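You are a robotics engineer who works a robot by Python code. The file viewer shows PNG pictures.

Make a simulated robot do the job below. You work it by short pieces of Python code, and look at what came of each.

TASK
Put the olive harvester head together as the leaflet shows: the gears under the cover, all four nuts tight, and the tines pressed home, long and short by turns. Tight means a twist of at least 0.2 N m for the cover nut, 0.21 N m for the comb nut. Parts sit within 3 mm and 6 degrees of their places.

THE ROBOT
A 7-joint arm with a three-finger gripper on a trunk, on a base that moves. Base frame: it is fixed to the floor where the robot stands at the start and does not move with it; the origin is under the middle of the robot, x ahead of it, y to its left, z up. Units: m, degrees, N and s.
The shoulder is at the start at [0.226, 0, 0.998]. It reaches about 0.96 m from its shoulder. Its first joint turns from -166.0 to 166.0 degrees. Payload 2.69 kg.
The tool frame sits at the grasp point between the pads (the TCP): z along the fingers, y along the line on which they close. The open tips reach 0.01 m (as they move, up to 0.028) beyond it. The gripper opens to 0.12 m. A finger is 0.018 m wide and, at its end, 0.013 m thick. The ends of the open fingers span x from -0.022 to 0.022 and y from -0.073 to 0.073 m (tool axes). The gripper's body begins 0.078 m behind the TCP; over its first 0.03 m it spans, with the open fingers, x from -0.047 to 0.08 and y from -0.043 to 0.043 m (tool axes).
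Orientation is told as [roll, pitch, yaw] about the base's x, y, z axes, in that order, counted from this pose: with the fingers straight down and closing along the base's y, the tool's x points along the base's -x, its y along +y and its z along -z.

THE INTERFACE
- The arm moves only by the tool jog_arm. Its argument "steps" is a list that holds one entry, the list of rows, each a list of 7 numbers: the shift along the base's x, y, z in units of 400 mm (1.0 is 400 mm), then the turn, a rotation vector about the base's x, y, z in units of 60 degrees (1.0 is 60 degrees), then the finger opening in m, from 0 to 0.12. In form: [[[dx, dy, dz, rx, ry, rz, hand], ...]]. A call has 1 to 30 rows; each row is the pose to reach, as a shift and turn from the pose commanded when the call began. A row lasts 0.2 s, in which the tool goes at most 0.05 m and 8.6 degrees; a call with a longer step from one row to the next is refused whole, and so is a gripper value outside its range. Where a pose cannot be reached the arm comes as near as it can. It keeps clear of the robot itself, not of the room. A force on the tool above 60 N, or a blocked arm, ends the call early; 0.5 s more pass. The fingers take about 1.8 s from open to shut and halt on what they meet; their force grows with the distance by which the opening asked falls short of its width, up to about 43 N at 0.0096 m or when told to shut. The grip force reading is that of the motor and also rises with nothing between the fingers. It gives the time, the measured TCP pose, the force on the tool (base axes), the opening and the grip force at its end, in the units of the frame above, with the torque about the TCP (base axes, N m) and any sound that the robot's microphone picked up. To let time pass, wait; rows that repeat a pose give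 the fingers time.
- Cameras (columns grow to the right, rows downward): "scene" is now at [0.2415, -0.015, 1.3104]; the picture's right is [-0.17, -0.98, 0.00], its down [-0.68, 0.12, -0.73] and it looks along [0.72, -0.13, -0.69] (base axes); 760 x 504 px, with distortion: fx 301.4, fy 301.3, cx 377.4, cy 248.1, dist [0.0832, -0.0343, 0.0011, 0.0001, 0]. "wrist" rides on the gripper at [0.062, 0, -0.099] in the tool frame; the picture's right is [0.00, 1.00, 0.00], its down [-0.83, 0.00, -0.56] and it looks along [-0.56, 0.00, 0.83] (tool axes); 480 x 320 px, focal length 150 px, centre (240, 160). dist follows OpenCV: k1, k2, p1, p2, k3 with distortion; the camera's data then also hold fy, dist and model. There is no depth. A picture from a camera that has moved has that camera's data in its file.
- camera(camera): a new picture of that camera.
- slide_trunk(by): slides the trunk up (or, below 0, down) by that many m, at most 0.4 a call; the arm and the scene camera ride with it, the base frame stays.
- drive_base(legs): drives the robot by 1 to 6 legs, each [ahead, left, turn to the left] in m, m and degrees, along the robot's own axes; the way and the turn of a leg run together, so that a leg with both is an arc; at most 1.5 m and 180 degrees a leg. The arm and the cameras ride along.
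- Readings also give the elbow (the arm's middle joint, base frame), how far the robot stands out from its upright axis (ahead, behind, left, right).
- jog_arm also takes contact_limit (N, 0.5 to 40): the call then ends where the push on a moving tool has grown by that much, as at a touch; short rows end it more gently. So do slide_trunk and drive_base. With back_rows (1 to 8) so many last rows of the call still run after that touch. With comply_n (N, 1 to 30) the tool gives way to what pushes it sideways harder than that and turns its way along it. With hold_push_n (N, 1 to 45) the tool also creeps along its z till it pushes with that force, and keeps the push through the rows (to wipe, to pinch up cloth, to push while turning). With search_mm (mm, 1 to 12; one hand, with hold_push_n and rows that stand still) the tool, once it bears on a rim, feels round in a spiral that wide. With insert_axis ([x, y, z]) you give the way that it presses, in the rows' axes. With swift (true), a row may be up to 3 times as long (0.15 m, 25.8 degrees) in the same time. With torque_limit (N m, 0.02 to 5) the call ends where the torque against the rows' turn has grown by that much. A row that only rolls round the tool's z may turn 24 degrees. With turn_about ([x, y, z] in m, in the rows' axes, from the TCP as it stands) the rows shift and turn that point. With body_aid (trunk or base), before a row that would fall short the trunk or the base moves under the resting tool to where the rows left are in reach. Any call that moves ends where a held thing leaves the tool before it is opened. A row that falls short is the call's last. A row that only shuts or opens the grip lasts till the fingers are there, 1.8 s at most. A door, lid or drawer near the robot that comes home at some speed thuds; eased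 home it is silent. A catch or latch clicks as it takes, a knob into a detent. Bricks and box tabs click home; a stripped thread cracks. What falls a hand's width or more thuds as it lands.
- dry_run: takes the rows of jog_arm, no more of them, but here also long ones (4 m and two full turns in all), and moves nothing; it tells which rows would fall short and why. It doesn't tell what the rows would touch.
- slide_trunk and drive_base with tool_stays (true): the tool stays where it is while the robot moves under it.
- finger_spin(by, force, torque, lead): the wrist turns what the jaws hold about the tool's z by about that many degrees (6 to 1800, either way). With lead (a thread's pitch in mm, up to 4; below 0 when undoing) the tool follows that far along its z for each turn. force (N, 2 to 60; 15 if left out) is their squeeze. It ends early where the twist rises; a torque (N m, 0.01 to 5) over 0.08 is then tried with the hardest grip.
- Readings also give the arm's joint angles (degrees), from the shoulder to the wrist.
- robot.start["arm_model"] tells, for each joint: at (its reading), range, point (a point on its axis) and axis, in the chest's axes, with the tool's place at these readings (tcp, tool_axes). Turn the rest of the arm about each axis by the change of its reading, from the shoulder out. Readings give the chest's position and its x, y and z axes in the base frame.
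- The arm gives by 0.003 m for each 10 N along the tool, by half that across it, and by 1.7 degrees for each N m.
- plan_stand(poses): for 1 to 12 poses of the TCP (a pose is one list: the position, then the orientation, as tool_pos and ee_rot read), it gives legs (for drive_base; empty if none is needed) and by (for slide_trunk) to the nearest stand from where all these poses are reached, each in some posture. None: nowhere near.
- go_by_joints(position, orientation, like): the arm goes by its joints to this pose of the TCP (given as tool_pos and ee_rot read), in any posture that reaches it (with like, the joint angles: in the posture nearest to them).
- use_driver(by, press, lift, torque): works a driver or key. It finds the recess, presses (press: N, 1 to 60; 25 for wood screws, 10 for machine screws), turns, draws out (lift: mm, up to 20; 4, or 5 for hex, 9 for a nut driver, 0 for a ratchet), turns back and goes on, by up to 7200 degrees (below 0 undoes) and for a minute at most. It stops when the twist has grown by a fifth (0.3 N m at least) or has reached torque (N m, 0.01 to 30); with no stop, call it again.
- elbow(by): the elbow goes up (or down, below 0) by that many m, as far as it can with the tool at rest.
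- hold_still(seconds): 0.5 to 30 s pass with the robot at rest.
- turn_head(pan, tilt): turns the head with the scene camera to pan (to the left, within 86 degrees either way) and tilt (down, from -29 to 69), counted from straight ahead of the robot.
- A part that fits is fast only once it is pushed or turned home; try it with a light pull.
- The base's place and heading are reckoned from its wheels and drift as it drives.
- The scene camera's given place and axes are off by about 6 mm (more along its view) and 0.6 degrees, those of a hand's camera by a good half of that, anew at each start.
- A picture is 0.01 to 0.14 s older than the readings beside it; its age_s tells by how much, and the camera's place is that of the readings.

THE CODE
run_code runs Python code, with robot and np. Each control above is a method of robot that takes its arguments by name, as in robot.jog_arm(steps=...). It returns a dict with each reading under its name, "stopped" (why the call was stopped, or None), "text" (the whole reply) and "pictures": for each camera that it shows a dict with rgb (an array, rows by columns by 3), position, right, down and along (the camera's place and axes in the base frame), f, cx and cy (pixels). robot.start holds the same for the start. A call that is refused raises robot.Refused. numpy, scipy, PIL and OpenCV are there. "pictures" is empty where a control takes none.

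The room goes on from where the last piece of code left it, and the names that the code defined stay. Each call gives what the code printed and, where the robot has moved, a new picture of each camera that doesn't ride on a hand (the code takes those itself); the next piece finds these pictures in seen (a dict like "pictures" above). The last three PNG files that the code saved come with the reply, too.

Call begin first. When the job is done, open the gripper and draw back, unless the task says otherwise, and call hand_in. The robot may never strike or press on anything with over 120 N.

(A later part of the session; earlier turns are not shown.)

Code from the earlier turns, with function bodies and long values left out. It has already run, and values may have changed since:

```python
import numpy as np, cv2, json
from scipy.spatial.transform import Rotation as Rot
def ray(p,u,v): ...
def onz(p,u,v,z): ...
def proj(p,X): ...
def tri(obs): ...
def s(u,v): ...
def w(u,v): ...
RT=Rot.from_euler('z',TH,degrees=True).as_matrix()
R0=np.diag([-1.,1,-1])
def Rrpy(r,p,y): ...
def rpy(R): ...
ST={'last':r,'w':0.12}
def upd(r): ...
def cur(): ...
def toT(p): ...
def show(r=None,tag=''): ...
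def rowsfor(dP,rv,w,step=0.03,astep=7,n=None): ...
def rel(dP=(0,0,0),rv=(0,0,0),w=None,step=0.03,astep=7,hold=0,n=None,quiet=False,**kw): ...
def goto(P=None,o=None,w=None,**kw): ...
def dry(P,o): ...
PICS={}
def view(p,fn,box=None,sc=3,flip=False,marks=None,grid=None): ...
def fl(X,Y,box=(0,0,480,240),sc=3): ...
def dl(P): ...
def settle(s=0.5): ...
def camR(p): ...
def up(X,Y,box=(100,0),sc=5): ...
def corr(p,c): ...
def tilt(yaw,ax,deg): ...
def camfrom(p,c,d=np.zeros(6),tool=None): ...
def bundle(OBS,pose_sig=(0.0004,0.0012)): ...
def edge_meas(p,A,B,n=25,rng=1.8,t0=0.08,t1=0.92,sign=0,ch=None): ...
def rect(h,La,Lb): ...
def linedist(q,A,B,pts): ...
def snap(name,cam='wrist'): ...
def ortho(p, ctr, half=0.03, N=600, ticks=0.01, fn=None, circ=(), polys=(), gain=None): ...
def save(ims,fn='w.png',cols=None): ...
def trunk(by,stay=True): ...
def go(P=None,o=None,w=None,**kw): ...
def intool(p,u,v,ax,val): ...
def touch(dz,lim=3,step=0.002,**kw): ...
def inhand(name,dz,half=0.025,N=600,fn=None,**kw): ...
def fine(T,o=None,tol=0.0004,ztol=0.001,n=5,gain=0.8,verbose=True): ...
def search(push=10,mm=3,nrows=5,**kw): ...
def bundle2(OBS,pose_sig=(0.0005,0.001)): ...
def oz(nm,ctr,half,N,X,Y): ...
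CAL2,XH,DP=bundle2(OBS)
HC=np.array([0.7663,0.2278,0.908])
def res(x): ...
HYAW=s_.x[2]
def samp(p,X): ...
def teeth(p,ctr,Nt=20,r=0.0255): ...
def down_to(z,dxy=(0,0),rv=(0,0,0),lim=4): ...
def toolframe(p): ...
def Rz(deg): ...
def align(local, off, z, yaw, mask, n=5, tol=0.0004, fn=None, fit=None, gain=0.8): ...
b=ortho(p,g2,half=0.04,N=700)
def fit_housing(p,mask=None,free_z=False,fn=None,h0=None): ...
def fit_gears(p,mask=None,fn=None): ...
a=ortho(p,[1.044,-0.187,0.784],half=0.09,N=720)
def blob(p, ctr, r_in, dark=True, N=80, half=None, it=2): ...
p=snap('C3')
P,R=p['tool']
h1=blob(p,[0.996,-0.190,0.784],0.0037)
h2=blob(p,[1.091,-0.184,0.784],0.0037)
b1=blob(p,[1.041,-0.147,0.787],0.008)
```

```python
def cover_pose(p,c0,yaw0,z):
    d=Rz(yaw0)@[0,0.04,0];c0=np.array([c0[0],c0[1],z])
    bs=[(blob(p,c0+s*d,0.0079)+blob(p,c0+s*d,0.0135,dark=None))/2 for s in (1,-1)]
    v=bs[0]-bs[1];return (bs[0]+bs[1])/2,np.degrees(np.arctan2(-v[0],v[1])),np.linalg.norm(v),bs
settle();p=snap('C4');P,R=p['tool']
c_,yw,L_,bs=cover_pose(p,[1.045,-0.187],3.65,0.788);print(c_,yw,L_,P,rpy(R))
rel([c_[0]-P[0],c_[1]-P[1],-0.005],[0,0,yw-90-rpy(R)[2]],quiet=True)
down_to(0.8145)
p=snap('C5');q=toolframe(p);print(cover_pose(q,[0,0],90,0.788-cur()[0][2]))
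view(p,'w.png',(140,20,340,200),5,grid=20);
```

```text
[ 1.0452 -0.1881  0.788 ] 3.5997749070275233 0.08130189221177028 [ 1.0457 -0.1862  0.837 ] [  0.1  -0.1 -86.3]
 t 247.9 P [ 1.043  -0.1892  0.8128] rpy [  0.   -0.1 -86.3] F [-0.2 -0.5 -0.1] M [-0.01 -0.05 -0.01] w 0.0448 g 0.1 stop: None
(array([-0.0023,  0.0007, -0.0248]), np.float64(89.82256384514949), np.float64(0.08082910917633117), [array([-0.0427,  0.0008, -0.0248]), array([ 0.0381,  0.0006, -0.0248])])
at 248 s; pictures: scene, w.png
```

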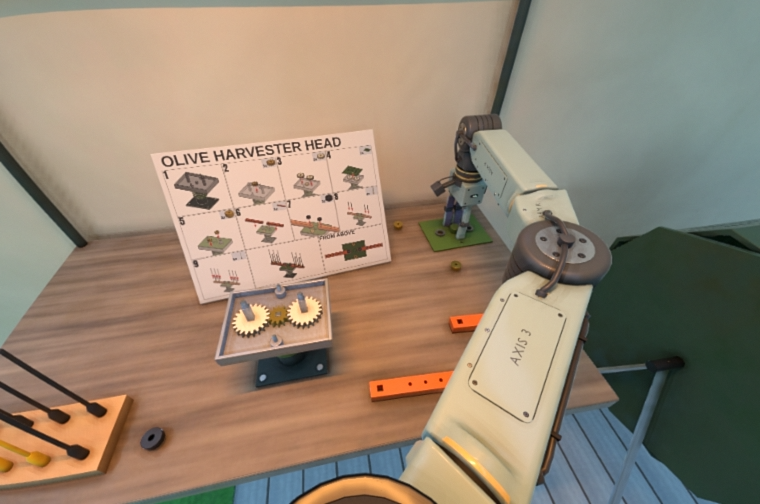

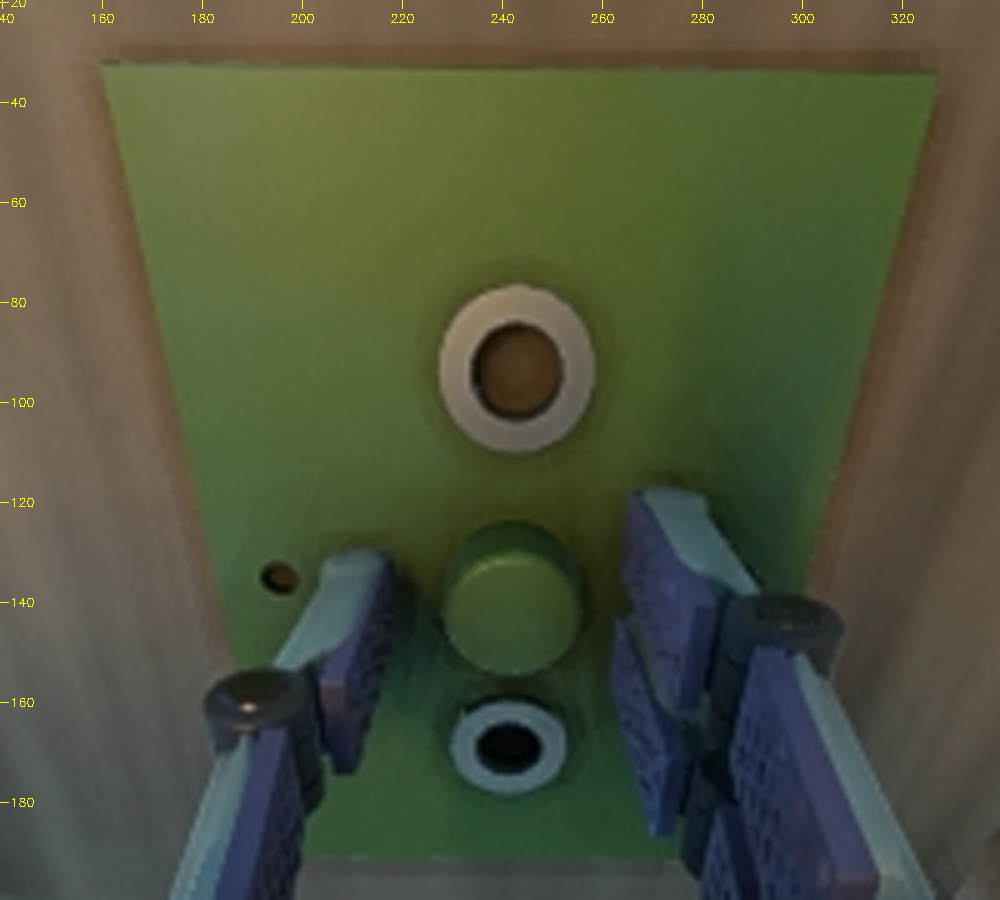

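```python
rel([0.0005,0.0016,0.0003],hold=1)
p=snap('C6');print(cover_pose(toolframe(p),[0,0],90,-0.0255)[:3])
rel(w=0.017,hold=3);zg=cur()[0][2]
rel([0,0,0.015],step=0.003);settle();show()
p=snap('C7');q=toolframe(p)
for z in (-0.024,-0.025,-0.026,-0.027):print(cover_pose(q,[0,0],90,z)[:3])
view(p,'w.png',(140,20,340,200),5,grid=20);
```

```text
t 248.5 P [ 1.0447 -0.1878  0.814 ] rpy [  0.1  -0.1 -86.3] F [-0.2 -0.9  0.6] M [-0.02  0.02 -0.06] w 0.0448 g 0.1 stop: None
(array([-0.0007, -0.0008, -0.0255]), np.float64(89.83264696271948), np.float64(0.0807591160458632))
 t 250.1 P [ 1.0447 -0.1878  0.814 ] rpy [  0.1  -0.1 -86.3] F [0.1 0.1 0.3] M [-0.04 -0.05  0.04] w 0.0253 g 32.7 stop: None
 t 251.5 P [ 1.0428 -0.1879  0.8297] rpy [  0.1  -0.1 -86.3] F [-0.9 -0.1 -1.7] M [ 0.02 -0.03 -0.03] w 0.0253 g 32.5 stop: None
 t 252.0 P [ 1.0429 -0.1879  0.8295] rpy [  0.1  -0.1 -86.3] F [ 0.4 -0.7 -1.8] M [-0.01 -0.04  0.  ] w 0.0253 g 32.5 stop: None
(array([-0.0013,  0.0002, -0.024 ]), np.float64(89.98884963259282), np.float64(0.07981728883733094))
(array([-0.0008,  0.0002, -0.025 ]), np.float64(89.985820502622), np.float64(0.08040435279215054))
(array([-0.0003,  0.0002, -0.026 ]), np.float64(89.98636400060981), np.float64(0.08096509485658934))
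(array([ 0.0002,  0.0002, -0.027 ]), np.float64(89.97681380620455), np.float64(0.08154024942009727))
at 252 s; pictures: scene, w.png
```

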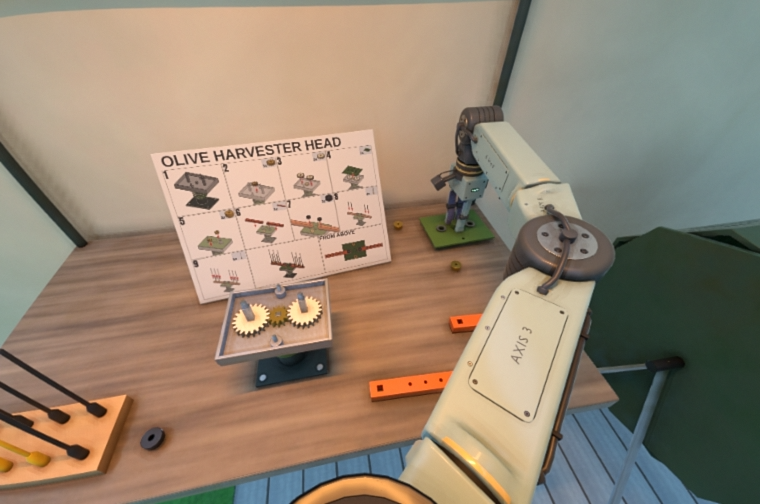

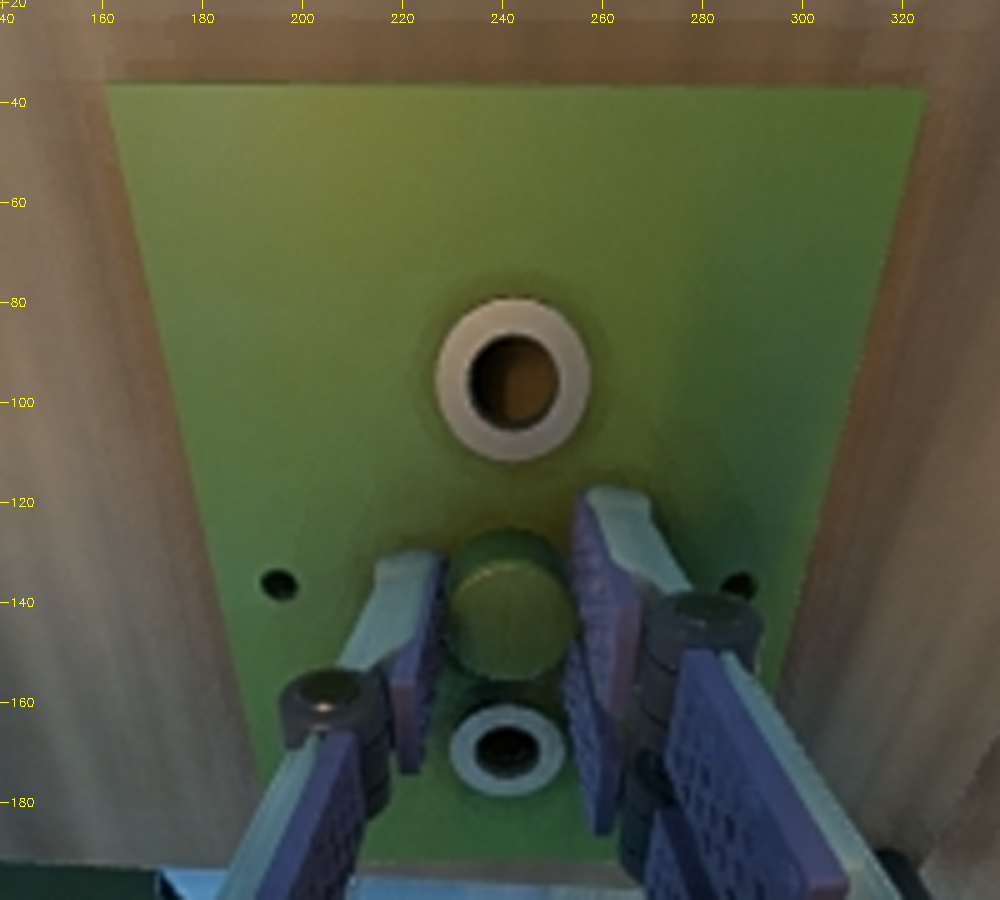

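```python
OFF=np.array([-0.0007,0.0002,-0.034])
go([1.04,-0.187,0.89],quiet=True)
go([0.85,-0.15,1.01],[0,0,-89.8],quiet=True)
T=HC-Rz(-89.8)@OFF;print(T)
go([T[0],T[1],1.01],[0,0,-89.8],quiet=True)
fine([T[0],T[1],0.99],[0,0,-89.8],tol=0.0008,gain=0.6)
p=snap('C8');view(p,'w.png',(140,20,340,200),5,grid=20,marks=proj(p,[XH['tL'],XH['tR']]));
```

```text
[0.7661 0.2271 0.942 ]
  err [ -0.6  -2.9 -21.7] [ 0.2 -0.1  0.3]
  err [-0.9  1.  -0.5] [-0.4 -0.1 -0.3]
  err [-0.8  0.3  1.2] [ 0.1  0.  -0.3]
  err [-1.8  0.1  0.2] [ 0.1  0.  -0.3]
  err [1.4 0.  0.6] [ 0.1  0.  -0.3]
 t 261.0 P [0.7647 0.227  0.9893] rpy [  0.   -0.1 -89.5] F [-0.3  0.1 -1.8] M [-0.01 -0.03 -0.01] w 0.0253 g 32.5 stop: None
at 261 s; pictures: scene, w.png
```

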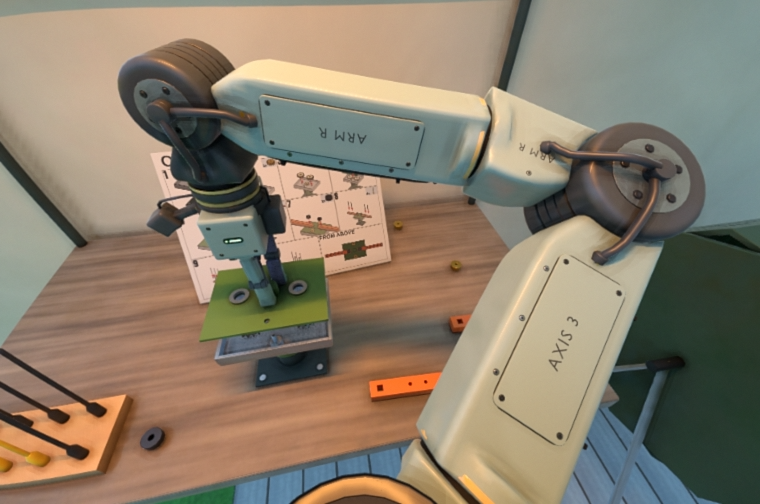

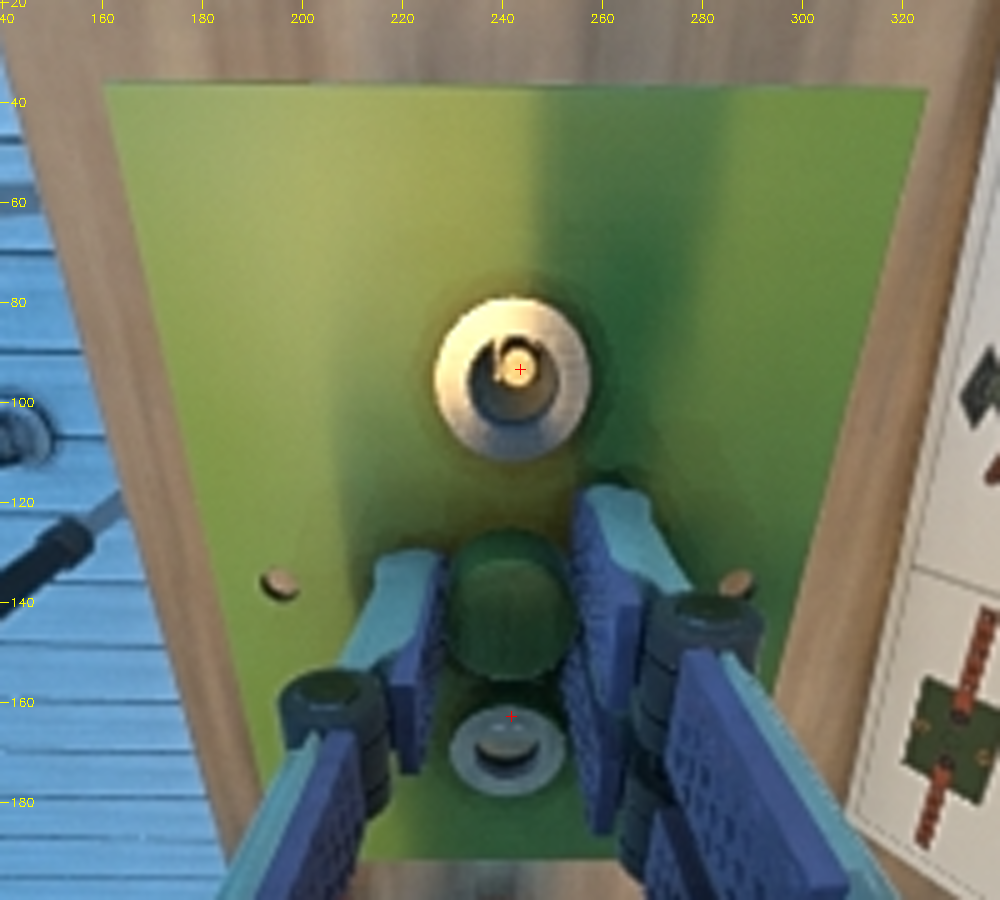

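```python
rel([0.0009,0,-0.0135],[0,0,-0.2],step=0.002,contact_limit=3)
p=snap('C9');q=toolframe(p);zz=0.95-cur()[0][2]
t1=blob(q,[-0.0405,0,zz],0.004,dark=None);t2=blob(q,[0.0395,0,zz],0.004,dark=None)
c_,yw,L_,bs=cover_pose(q,[0,0],90,-0.0255);print(zz,t1,t2,bs)
save([ortho(q,[-0.04,0,-0.0255],half=0.02,N=600,ticks=0.005,circ=[(t1,.004),(bs[0],.0079)]),ortho(q,[0.04,0,-0.0255],half=0.02,N=600,ticks=0.005,gain=0.7,circ=[(t2,.004),(bs[1],.0079)])])
```

```text
t 262.7 P [0.7672 0.2272 0.9778] rpy [ -0.1  -0.1 -90.1] F [-1.2 -0.2 -1.5] M [ 0.01 -0.02  0.01] w 0.0253 g 32.7 stop: None
-0.027800000000000047 [-0.0416 -0.0012 -0.0278] [ 0.0406 -0.0001 -0.0278] [array([-0.0411,  0.0002, -0.0255]), array([ 0.0398,  0.0004, -0.0255])]
at 263 s; pictures: scene, w.png
```

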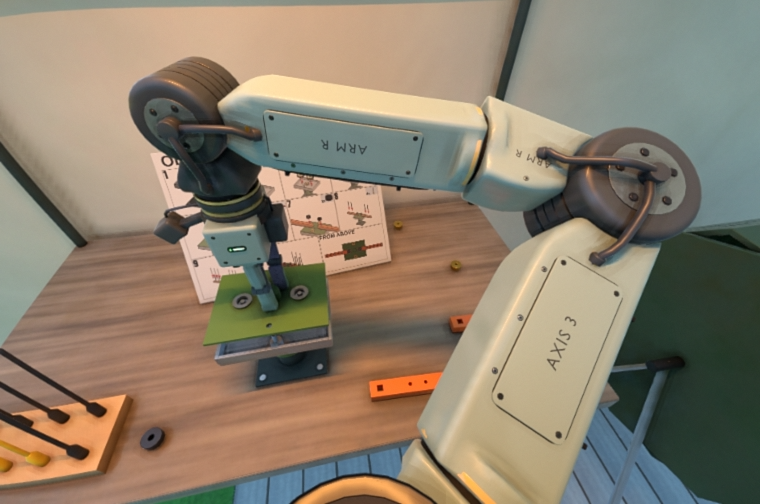

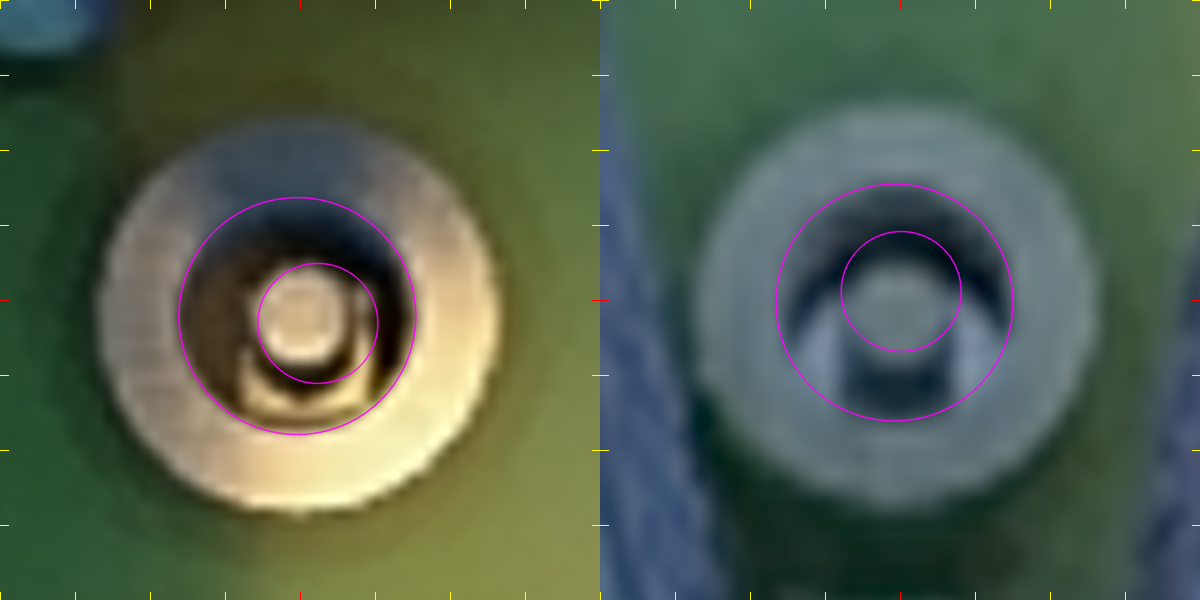

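```python
r=rel([-0.0003,0,-0.04],step=0.0015,contact_limit=3)
p=snap('C10');view(p,'w.png',(140,20,340,200),5,grid=20);
```

```text
t 268.4 P [0.765  0.2275 0.9433] rpy [  0.3   0.  -90. ] F [ 0.7  0.2 -0.1] M [0.04 0.04 0.02] w 0.0253 g 32.1 stop: stopped in row 26: the force on the tool changed by as much as was asked; the commanded pose now lies on the row's line, as far along as the tool got
at 268 s; pictures: scene, w.png
```

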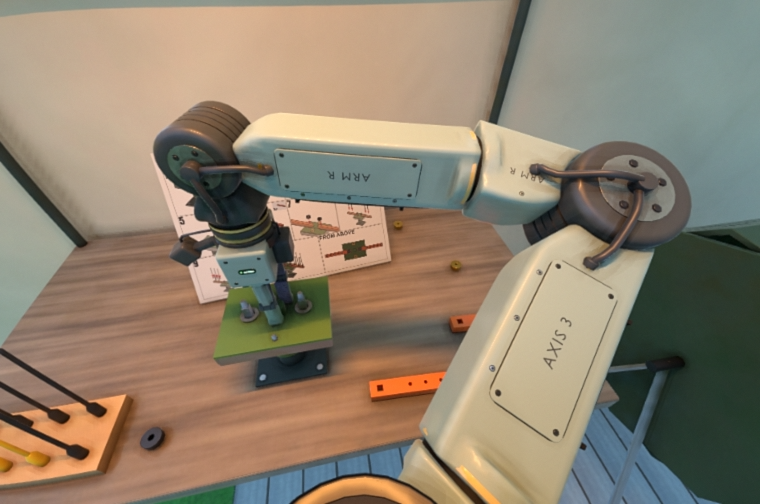

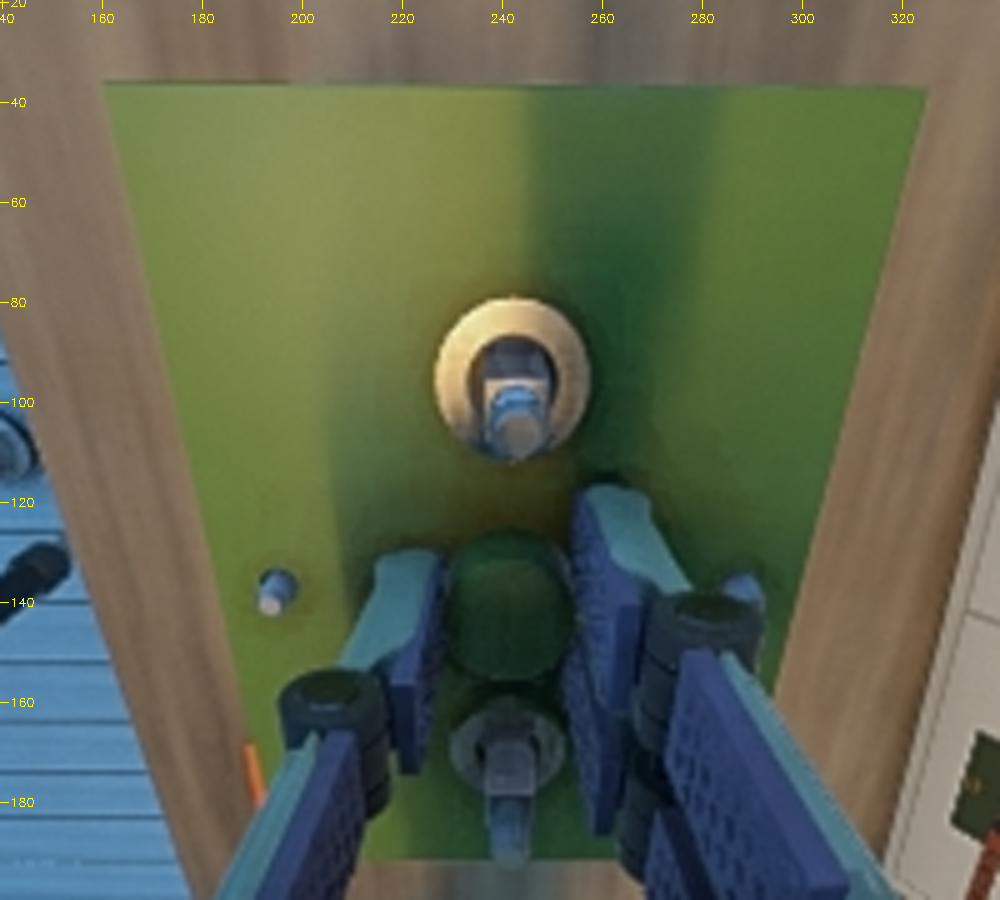

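```python
def push(n=8,rows=8,**kw):
    r=upd(robot.jog_arm(steps=[[[0,0,0,0,0,0,ST['w']]]*rows],hold_push_n=n,**kw));show(r);return r
push(7)
rel(w=0.04,hold=2)
rel([0,0,0.03],step=0.01,quiet=True);rel([0,0,0.02],w=0.09,hold=3)
p=snap('C11');a=ortho(p,[HC[0],HC[1],0.912],half=0.085,N=700,polys=[rect(np.r_[HC,HYAW],0.06,0.08)])
go([0.77,0.2,1.02],quiet=True)
go([0.90,-0.143,1.0],[0,0,-90],w=0.05,quiet=True)
go([0.917,-0.143,0.84],[0,0,-90]);settle()
p=snap('N1');b=ortho(p,[0.917,-0.143,0.795],half=0.025,N=700)
save([a,b])
```

```text
t 270.2 P [0.7649 0.2279 0.9432] rpy [  0.4   0.  -90.1] F [-1.9 -0.2  5.9] M [ 0.03 -0.29 -0.05] w 0.0253 g 32.7 stop: None
 t 271.8 P [0.765  0.228  0.9433] rpy [  0.4   0.  -90. ] F [ 0.5  1.  -0.3] M [ 0.01 -0.02  0.01] w 0.0403 g 0.0 stop: None
 t 274.0 P [0.766  0.2274 0.9915] rpy [  0.    0.1 -90.1] F [0.4 0.2 0.5] M [ 0.01  0.01 -0.01] w 0.09 g 0.3 stop: None
 t 279.4 P [ 0.9195 -0.1433  0.8414] rpy [  0.   -0.5 -90. ] F [0.3 0.5 0.1] M [-0.01 -0.03 -0.01] w 0.0501 g 0.0 stop: None
at 280 s; pictures: scene, w.png
```

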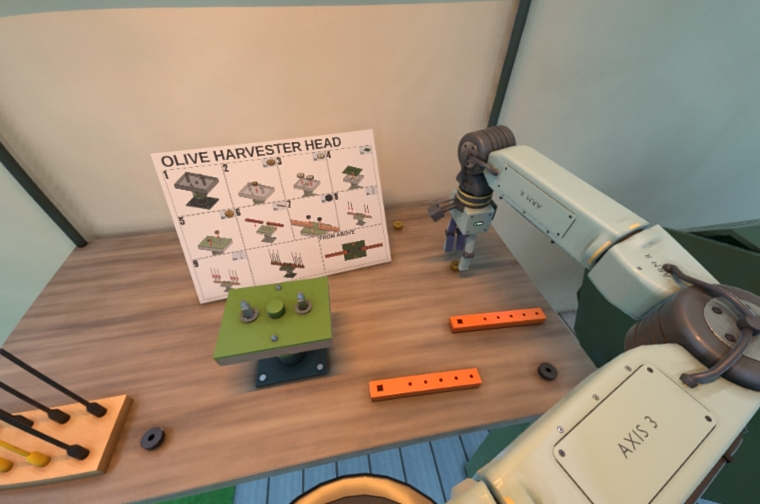

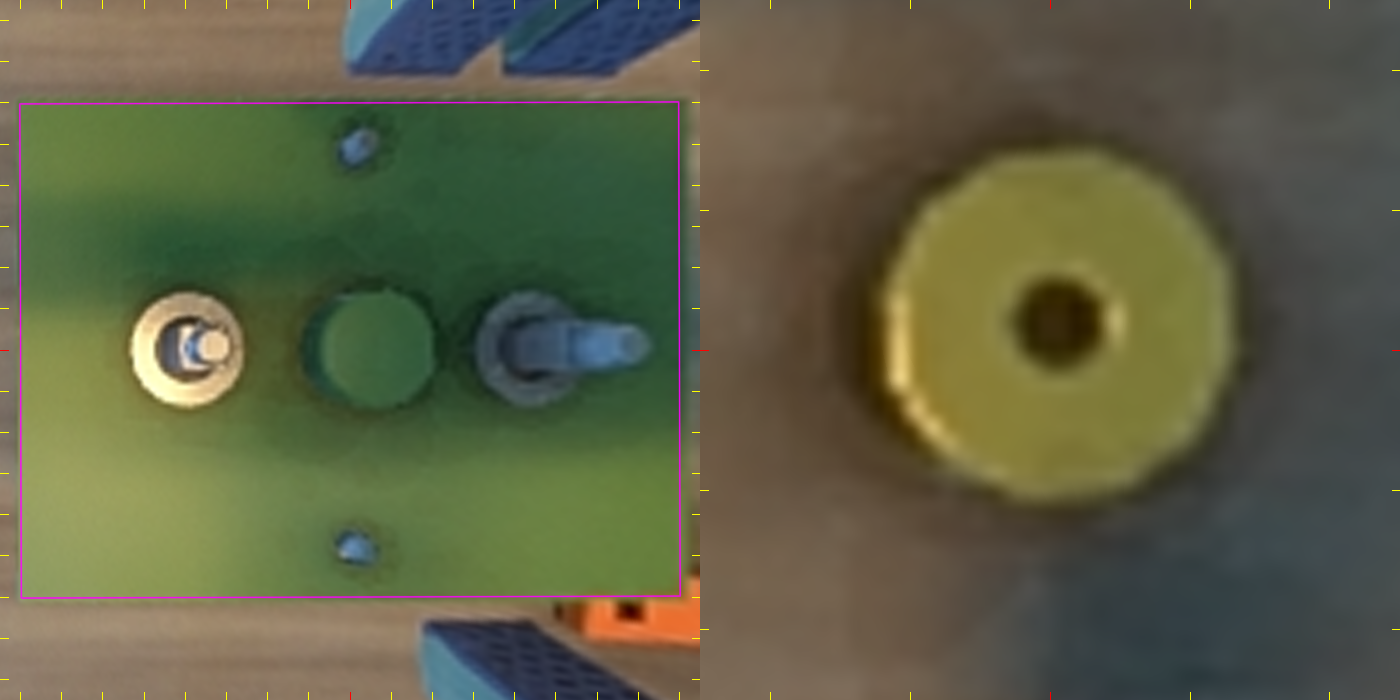

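```python
def nutpose(p,ctr,ro=0.0127,ri=0.0033):
    c1=blob(p,ctr,ri);c2=blob(p,c1,ro,dark=None);return c1,c2
p=PICS['N1'];P,R=p['tool'];c1,c2=nutpose(p,[0.919,-0.1435,0.795]);print(c1,c2,P)
rv=np.degrees(Rot.from_matrix(Rrpy(0,0,-91)@R.T).as_rotvec())
rel([c1[0]-P[0],c1[1]-P[1],-0.012],rv,quiet=True)
down_to(0.8108)
p=snap('N2');c1,c2=nutpose(toolframe(p),[0,0,0.795-cur()[0][2]]);print(c1,c2)
if np.abs(c1[:2]).max()>0.0012:rel(Rz(-91)@[c1[0],c1[1],0]*0.8,hold=1)
rel(w=0.017,hold=3);zg=cur()[0][2]
rel([0,0,0.012],step=0.004)
DZ=zg-0.795;p=snap('N3');q=toolframe(p);c1,c2=nutpose(q,[0,0,-DZ]);print(DZ,c1,c2)
ortho(q,[0,0,-DZ],half=0.025,N=700,fn='w.png',ticks=0.005,circ=[(c1,.0033),(c2,.0127)],gain=0.7);
```

```text
[ 0.9189 -0.1436  0.795 ] [ 0.9187 -0.1436  0.795 ] [ 0.9193 -0.1433  0.8415]
 t 281.7 P [ 0.9166 -0.1457  0.8101] rpy [  0.1   0.2 -90.8] F [0.9 0.1 0.4] M [ 0.    0.   -0.05] w 0.0501 g 0.1 stop: None
[-0.0016  0.0004 -0.0151] [-0.0015  0.0004 -0.0151]
 t 282.2 P [ 0.9182 -0.1443  0.8106] rpy [  0.2   0.2 -90.8] F [-0.5 -0.4 -0.5] M [-0.04  0.01  0.01] w 0.0501 g 0.1 stop: None
 t 283.8 P [ 0.9182 -0.1443  0.8105] rpy [  0.2   0.2 -90.8] F [ 0.6  0.2 -0.2] M [-0.01 -0.    0.01] w 0.0225 g 20.1 stop: None
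 t 284.8 P [ 0.918  -0.1435  0.8231] rpy [  0.2   0.2 -90.8] F [-0.1  0.4 -0.8] M [0.   0.   0.01] w 0.0225 g 20.4 stop: None
0.015499999999999958 [-0.0003  0.0005 -0.0155] [-0.0001  0.0004 -0.0155]
at 285 s; pictures: scene, w.png
```

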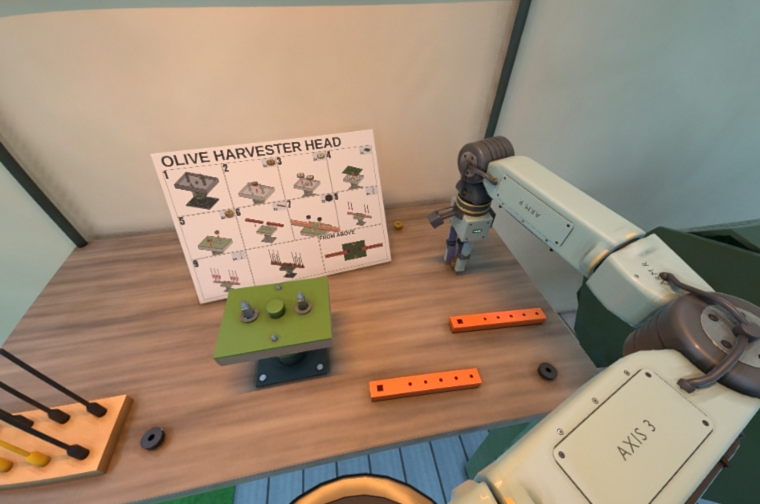

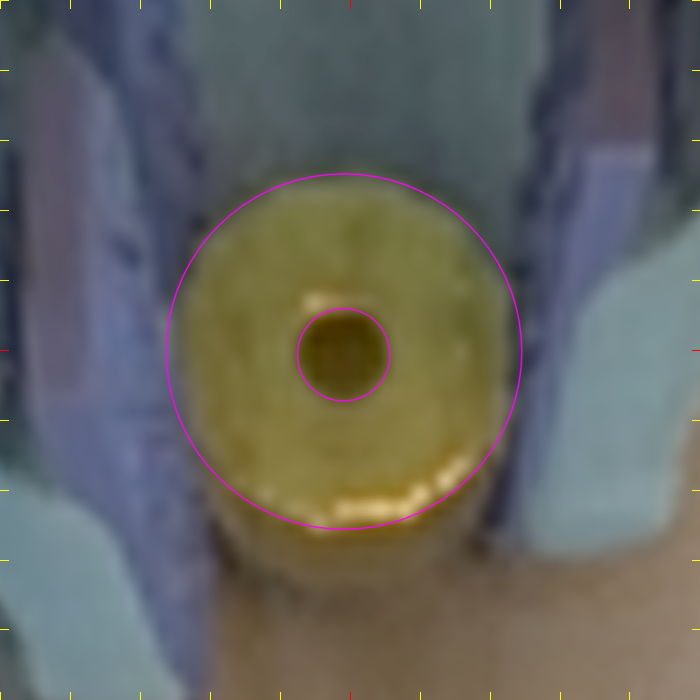

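```python
OFF=np.array([-0.0002,0.00045,-0.0305])
SB=HC+Rz(np.degrees(HYAW))@[0.047,0,0.012];SF=HC+Rz(np.degrees(HYAW))@[-0.047,0,0.012]
go([0.91,-0.143,1.0],quiet=True)
go([SB[0],SB[1],1.0],[0,0,-90],quiet=True);settle();snap('K1')
go([SB[0]-0.02,SB[1],0.995],[0,0,-180],quiet=True);settle();snap('K2')
go([SB[0],SB[1],0.995],[0,0,-90],quiet=True);settle();snap('K3')
go([SB[0],SB[1],0.995],[0,0,0],quiet=True);settle();snap('K4')
save([ortho(PICS[k],[HC[0],HC[1],0.920],half=0.085,N=680,circ=[(SB,0.003),(SF,0.003)]) for k in ['K1','K2','K3','K4']],cols=2)
```

```text
at 301 s; pictures: scene, w.png
```

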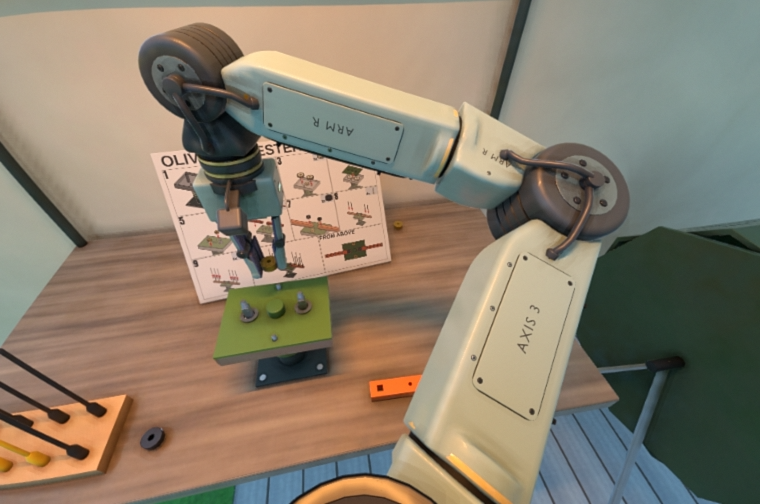

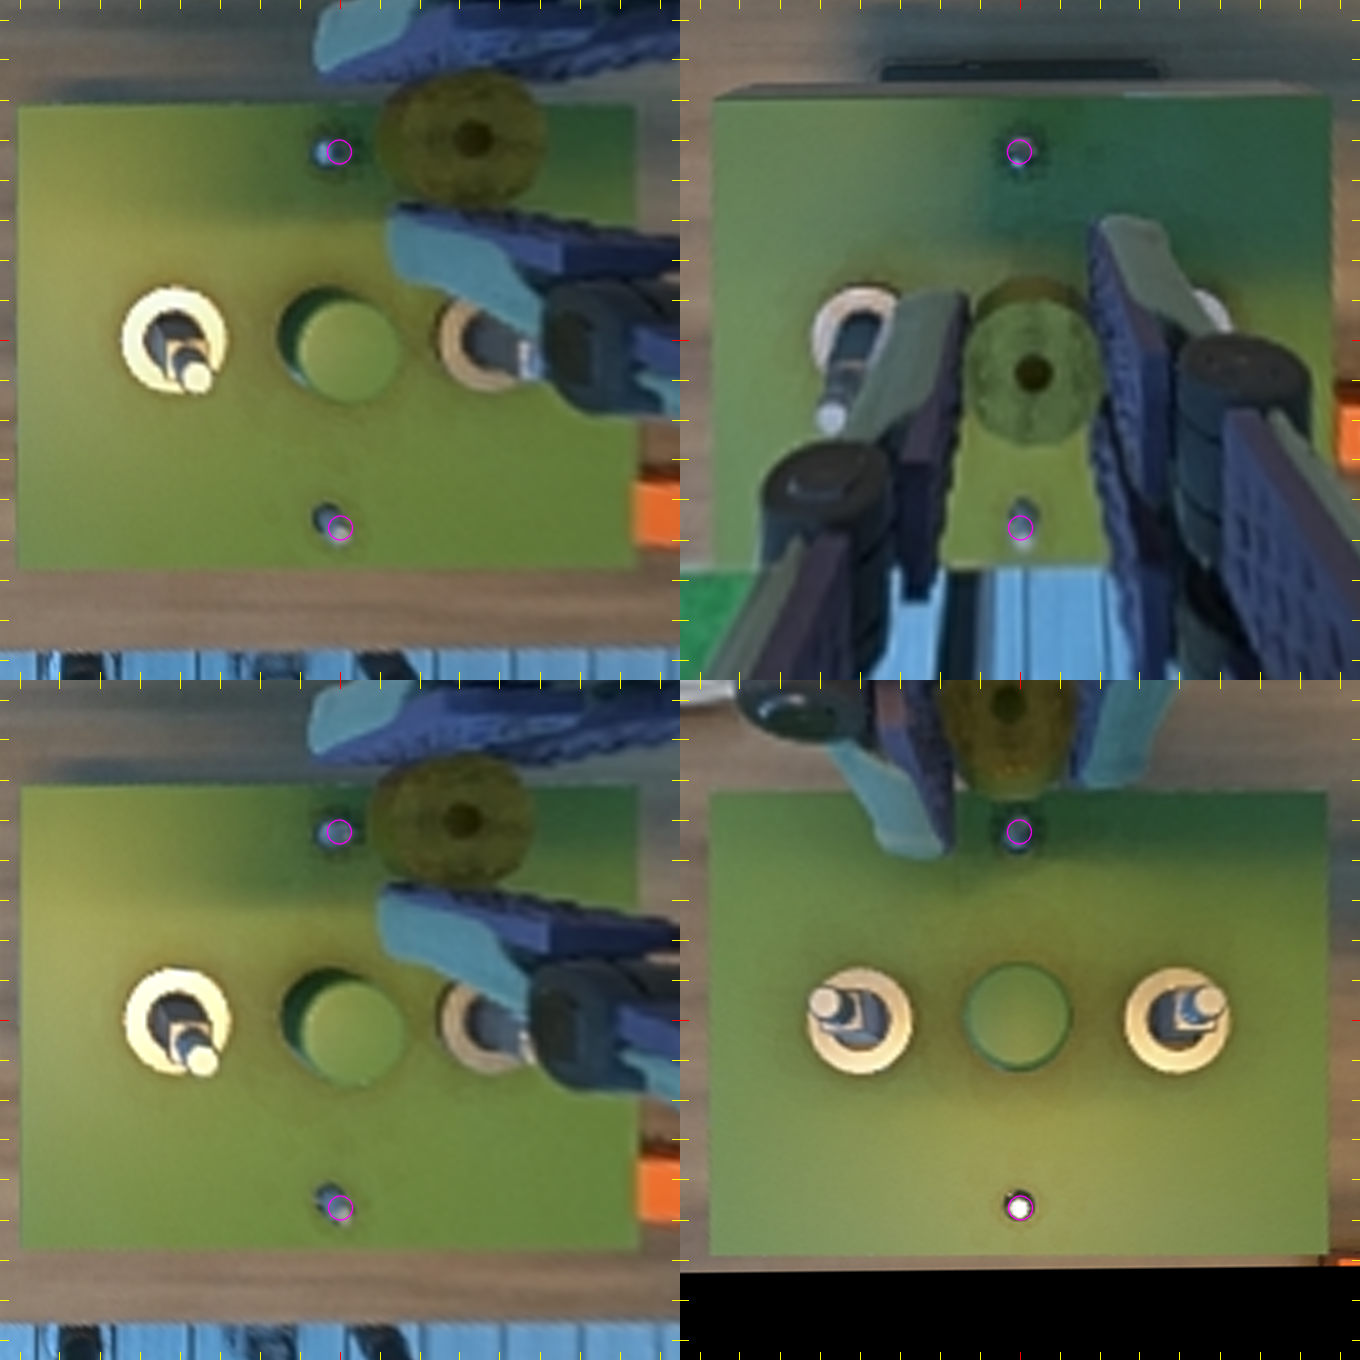

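```python
def fit_tips(p,mask=None,fn=None):
    d=Rz(np.degrees(HYAW))@[0,0.04,0];c0=np.array([HC[0],HC[1],0.950])
    ts=[blob(p,c0+s*d,0.0036,dark=False) for s in (1,-1)];v=ts[0]-ts[1];c=(ts[0]+ts[1])/2
    print('tips d',np.round((c-c0)*1000,2),'L',round(np.linalg.norm(v)*1000,2),'yaw',round(np.degrees(np.arctan2(-v[0],v[1])),2))
    if fn:save([ortho(p,c0+s*d,half=0.012,N=400,ticks=0.005,circ=[(t,0.0036)]) for s,t in zip((1,-1),ts)],fn)
    return np.r_[c[:2],0.908,HYAW]
go([SB[0],SB[1],0.955],[0,0,0])
align((0.047,0),OFF,0.955,0,None,fit=fit_tips,fn='w0.png')
r=touch(0.014,2.5,step=0.0007)
p=snap('N4');fit_tips(p);view(p,'w1.png',(160,20,320,180),6,grid=10);
```

```text
t 301.3 P [0.8134 0.2256 0.9548] rpy [0.1 0.1 0.1] F [1.  0.7 0.3] M [0.01 0.   0.  ] w 0.0225 g 20.3 stop: None
tips d [ 0.68 -0.99  0.  ] L 80.99 yaw 0.09
  err [0.9 0.9 0.2] [-0.1 -0.1 -0.1]
tips d [ 0.78 -0.2   0.  ] L 81.96 yaw 0.24
  err [ 0.9 -0.  -1.3] [-0.1 -0.1 -0.1]
tips d [-0.8   0.58  0.  ] L 81.11 yaw 0.18
  err [-0.4  0.1  0. ] [-0.1 -0.1 -0.2]
 t 302.3 P [0.8131 0.2279 0.955 ] rpy [0.1 0.1 0.2] F [-0.5 -0.1 -0.2] M [ 0.02 -0.02  0.01] w 0.0225 g 20.3 stop: None
 t 305.5 P [0.8136 0.2274 0.9481] rpy [0.  0.1 0.2] F [-0.4 -0.1  0. ] M [-0.06  0.03  0.01] w 0.0225 g 20.5 stop: stopped in row 13: the force on the tool changed by as much as was asked; the commanded pose now lies on the row's line, as far along as the tool got
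tips d [-0.09 -0.03  0.  ] L 81.25 yaw 0.32
at 305 s; pictures: scene, w0.png, w1.png
```

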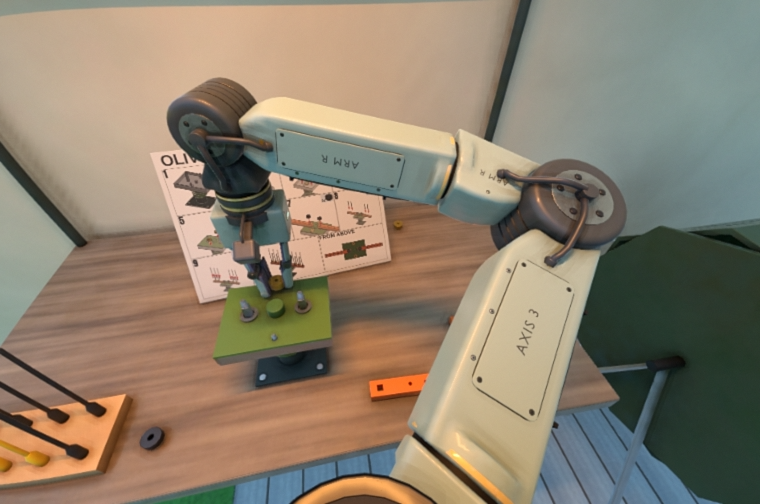

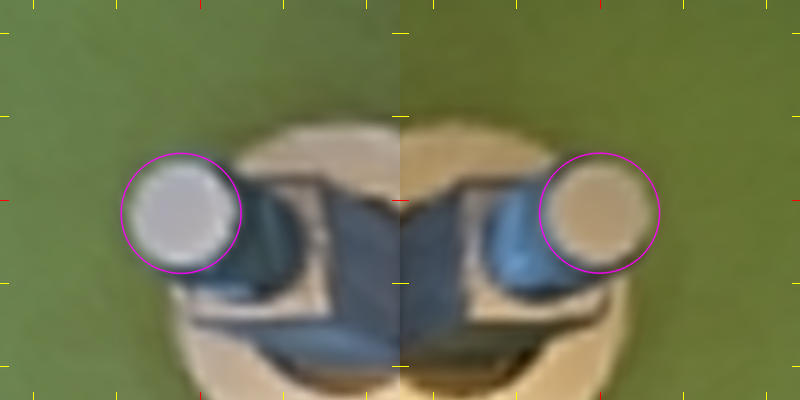

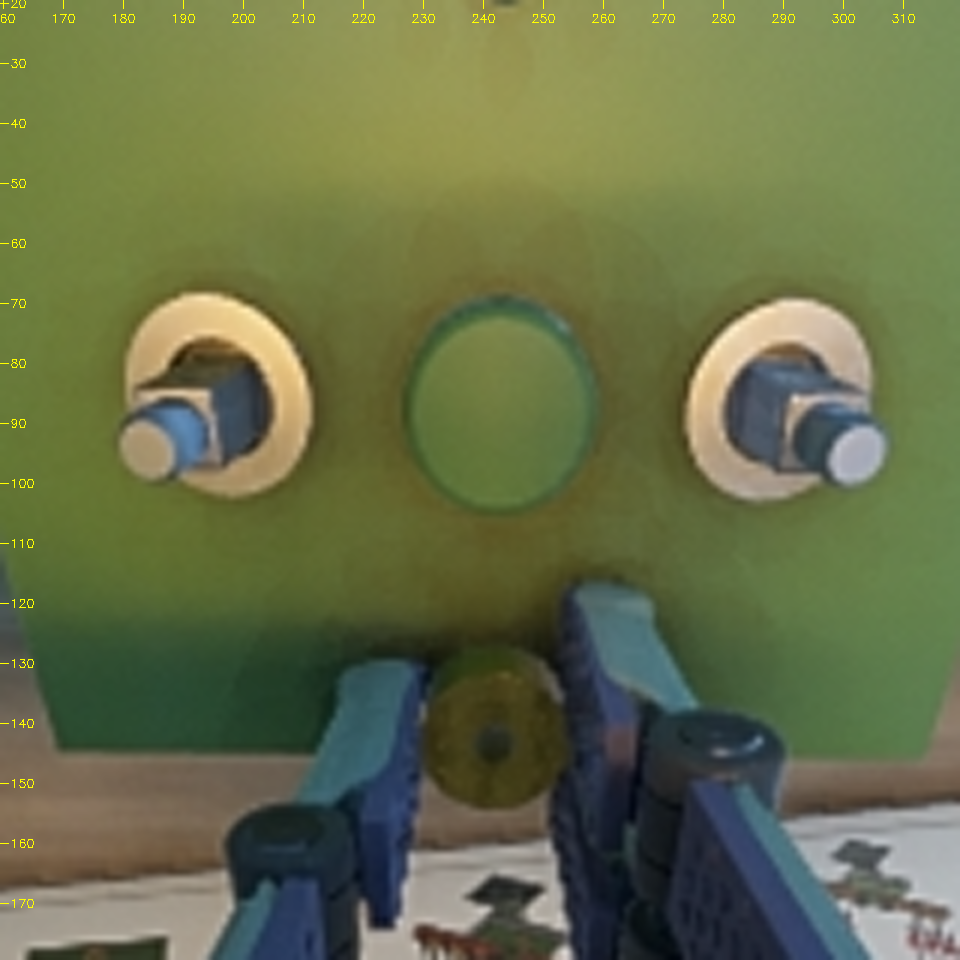

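```python
def spin(deg,push=None,tl=None,astep=12,dz=0,about=True,**kw):
    # deg>0: clockwise seen from above, about the tool's own z
    P,R=cur();n=int(np.ceil(abs(deg)/astep));ax=np.array([0,0,-1.])
    rows=[[0,0,dz*i/n/0.4]+list(RT@ax*deg*i/n/60)+[ST['w']] for i in range(1,n+1)]
    if push:kw['hold_push_n']=push
    if tl:kw['torque_limit']=tl
    if about:kw['turn_about']=[float(x) for x in RT@(R@R0.T@OFF)]
    r=upd(robot.jog_arm(steps=[[[float(x) for x in q] for q in rows]],**kw));show(r);return r
for i in range(2):
    r=spin(90,push=4,tl=0.15)
    p=snap(f'N5{i}')
    if r['stopped']:break
print(r['text'])
view(p,'w1.png',(160,20,320,180),6,grid=10);
```

```text
t 307.5 P [0.812  0.2276 0.9482] rpy [  0.    0.3 -90.1] F [-0.7  0.   2.6] M [0.01 0.   0.04] w 0.0225 g 20.0 stop: None
 t 309.6 P [0.8134 0.2285 0.9482] rpy [  0.    0.6 179.9] F [ 3.6 -0.1  3.7] M [-0.05 -0.04  0.  ] w 0.0225 g 19.3 stop: None
t: 309.6
tool_pos: [0.8386, -0.1031, 0.9482]
ee_rot: [0.0, 0.6, 157.2]
contact_force: [3.3, -1.5, 3.7]
moment: [-0.06, -0.02, 0.0]
width: 0.0225
grasp_force: 19.3
joint angles: [55.5, 125.0, -78.1, 119.6, -54.3, 82.0, 65.6]
elbow: [0.5511, -0.3273, 1.2126]
joints allow a turn about the tool's z of: [100.0, -250.0]
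trunk travel left (down, up): [-0.576, 0.037]
robot x, y, heading: [0.2545, 0.0396, -22.8]
stands out: [0.683, 0.306, 0.306, 0.306]
chest position: [0.3674, -0.0101, 0.9979]
chest axes: [[0.923, -0.3847, 0.0], [0.3847, 0.923, 0.0001], [0.0, -0.0001, 1.0]]
head pan, tilt: [-10.0, 43.4]
at 310 s; pictures: scene, w1.png
```

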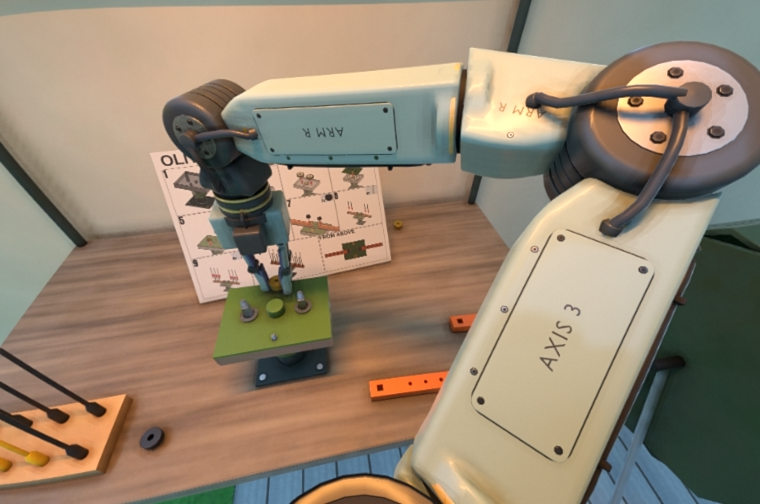

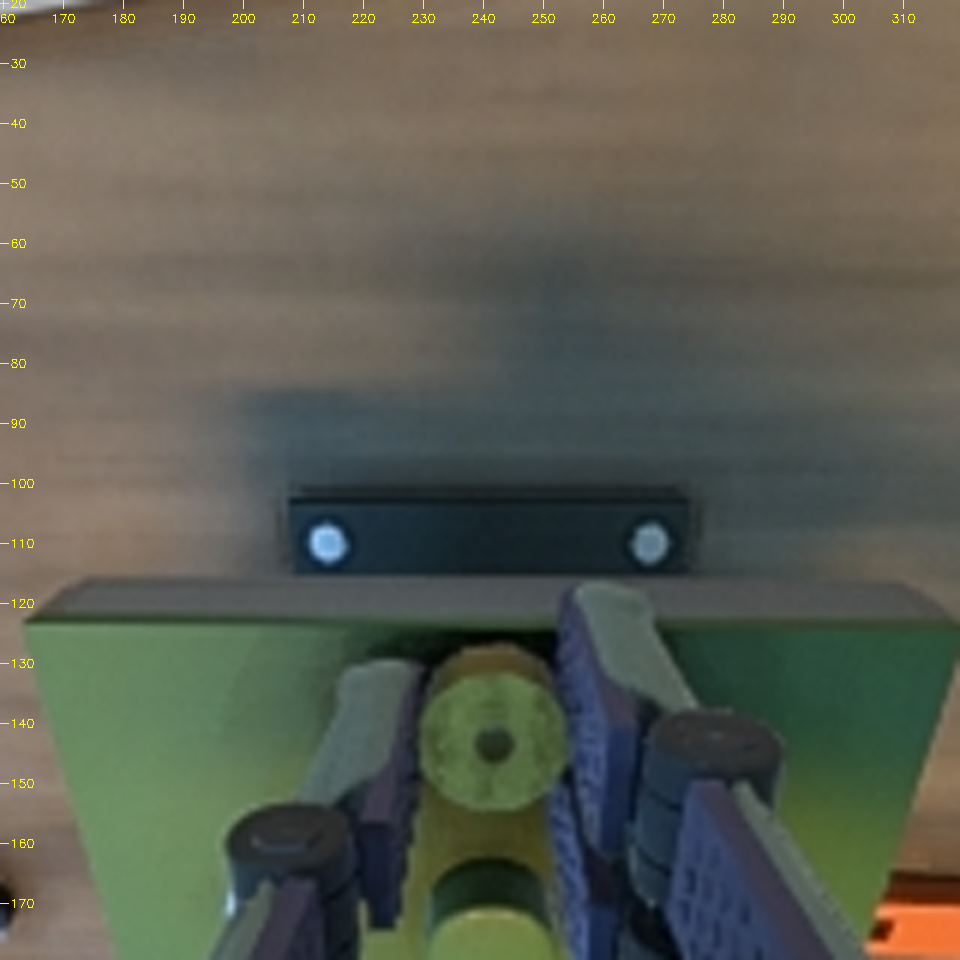

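```python
def meanF(s=1.0):
    r=upd(robot.hold_still(seconds=s));f=RT.T@np.array(r['mean force']);print('  meanF',np.round(f,2),'P',cur()[0],'M',np.round(RT.T@np.array(r['moment']),2));return f
meanF()
for i in range(3):
    rel([0,0,0.001],quiet=True);f=meanF(0.6)
    if f[2]<-3:break
```

```text
meanF [ 3.31 -0.57  3.35] P [0.8134 0.2285 0.9482] M [ 0.01 -0.04  0.03]
  meanF [ 0.57 -0.84  3.41] P [0.8134 0.2285 0.9482] M [ 0.03 -0.04 -0.01]
  meanF [ 2.69 -0.21  0.62] P [0.8134 0.2285 0.9482] M [ 0.06 -0.06 -0.01]
  meanF [ 3.56 -0.86 -1.56] P [0.8134 0.2285 0.9482] M [ 0.06 -0.09  0.  ]
at 314 s; pictures: scene
```

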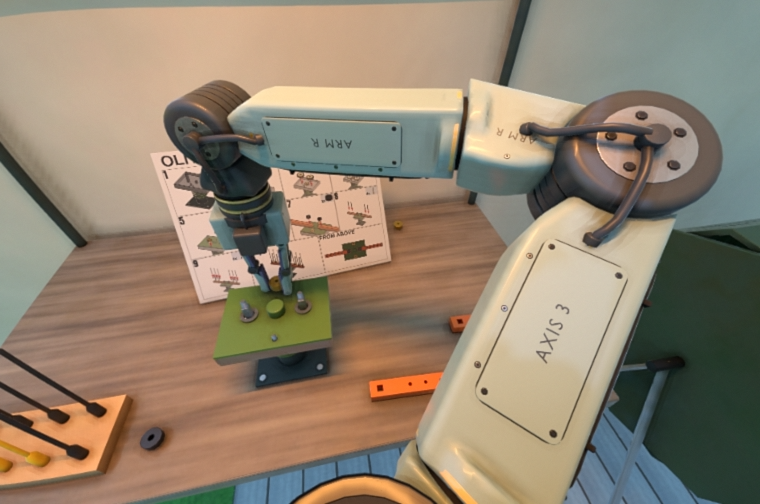

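```python
rel([0,0,0.001],quiet=True);f=meanF(0.6)
rel([0.0003,0,-0.0018],quiet=True);f=meanF(0.6)
```

```text
meanF [ 3.23 -0.31 -4.25] P [0.8134 0.2285 0.9482] M [ 0.05 -0.1  -0.03]
  meanF [-0.09 -0.58 -2.82] P [0.8134 0.2285 0.9482] M [ 0.07 -0.   -0.04]
at 316 s; pictures: scene
```

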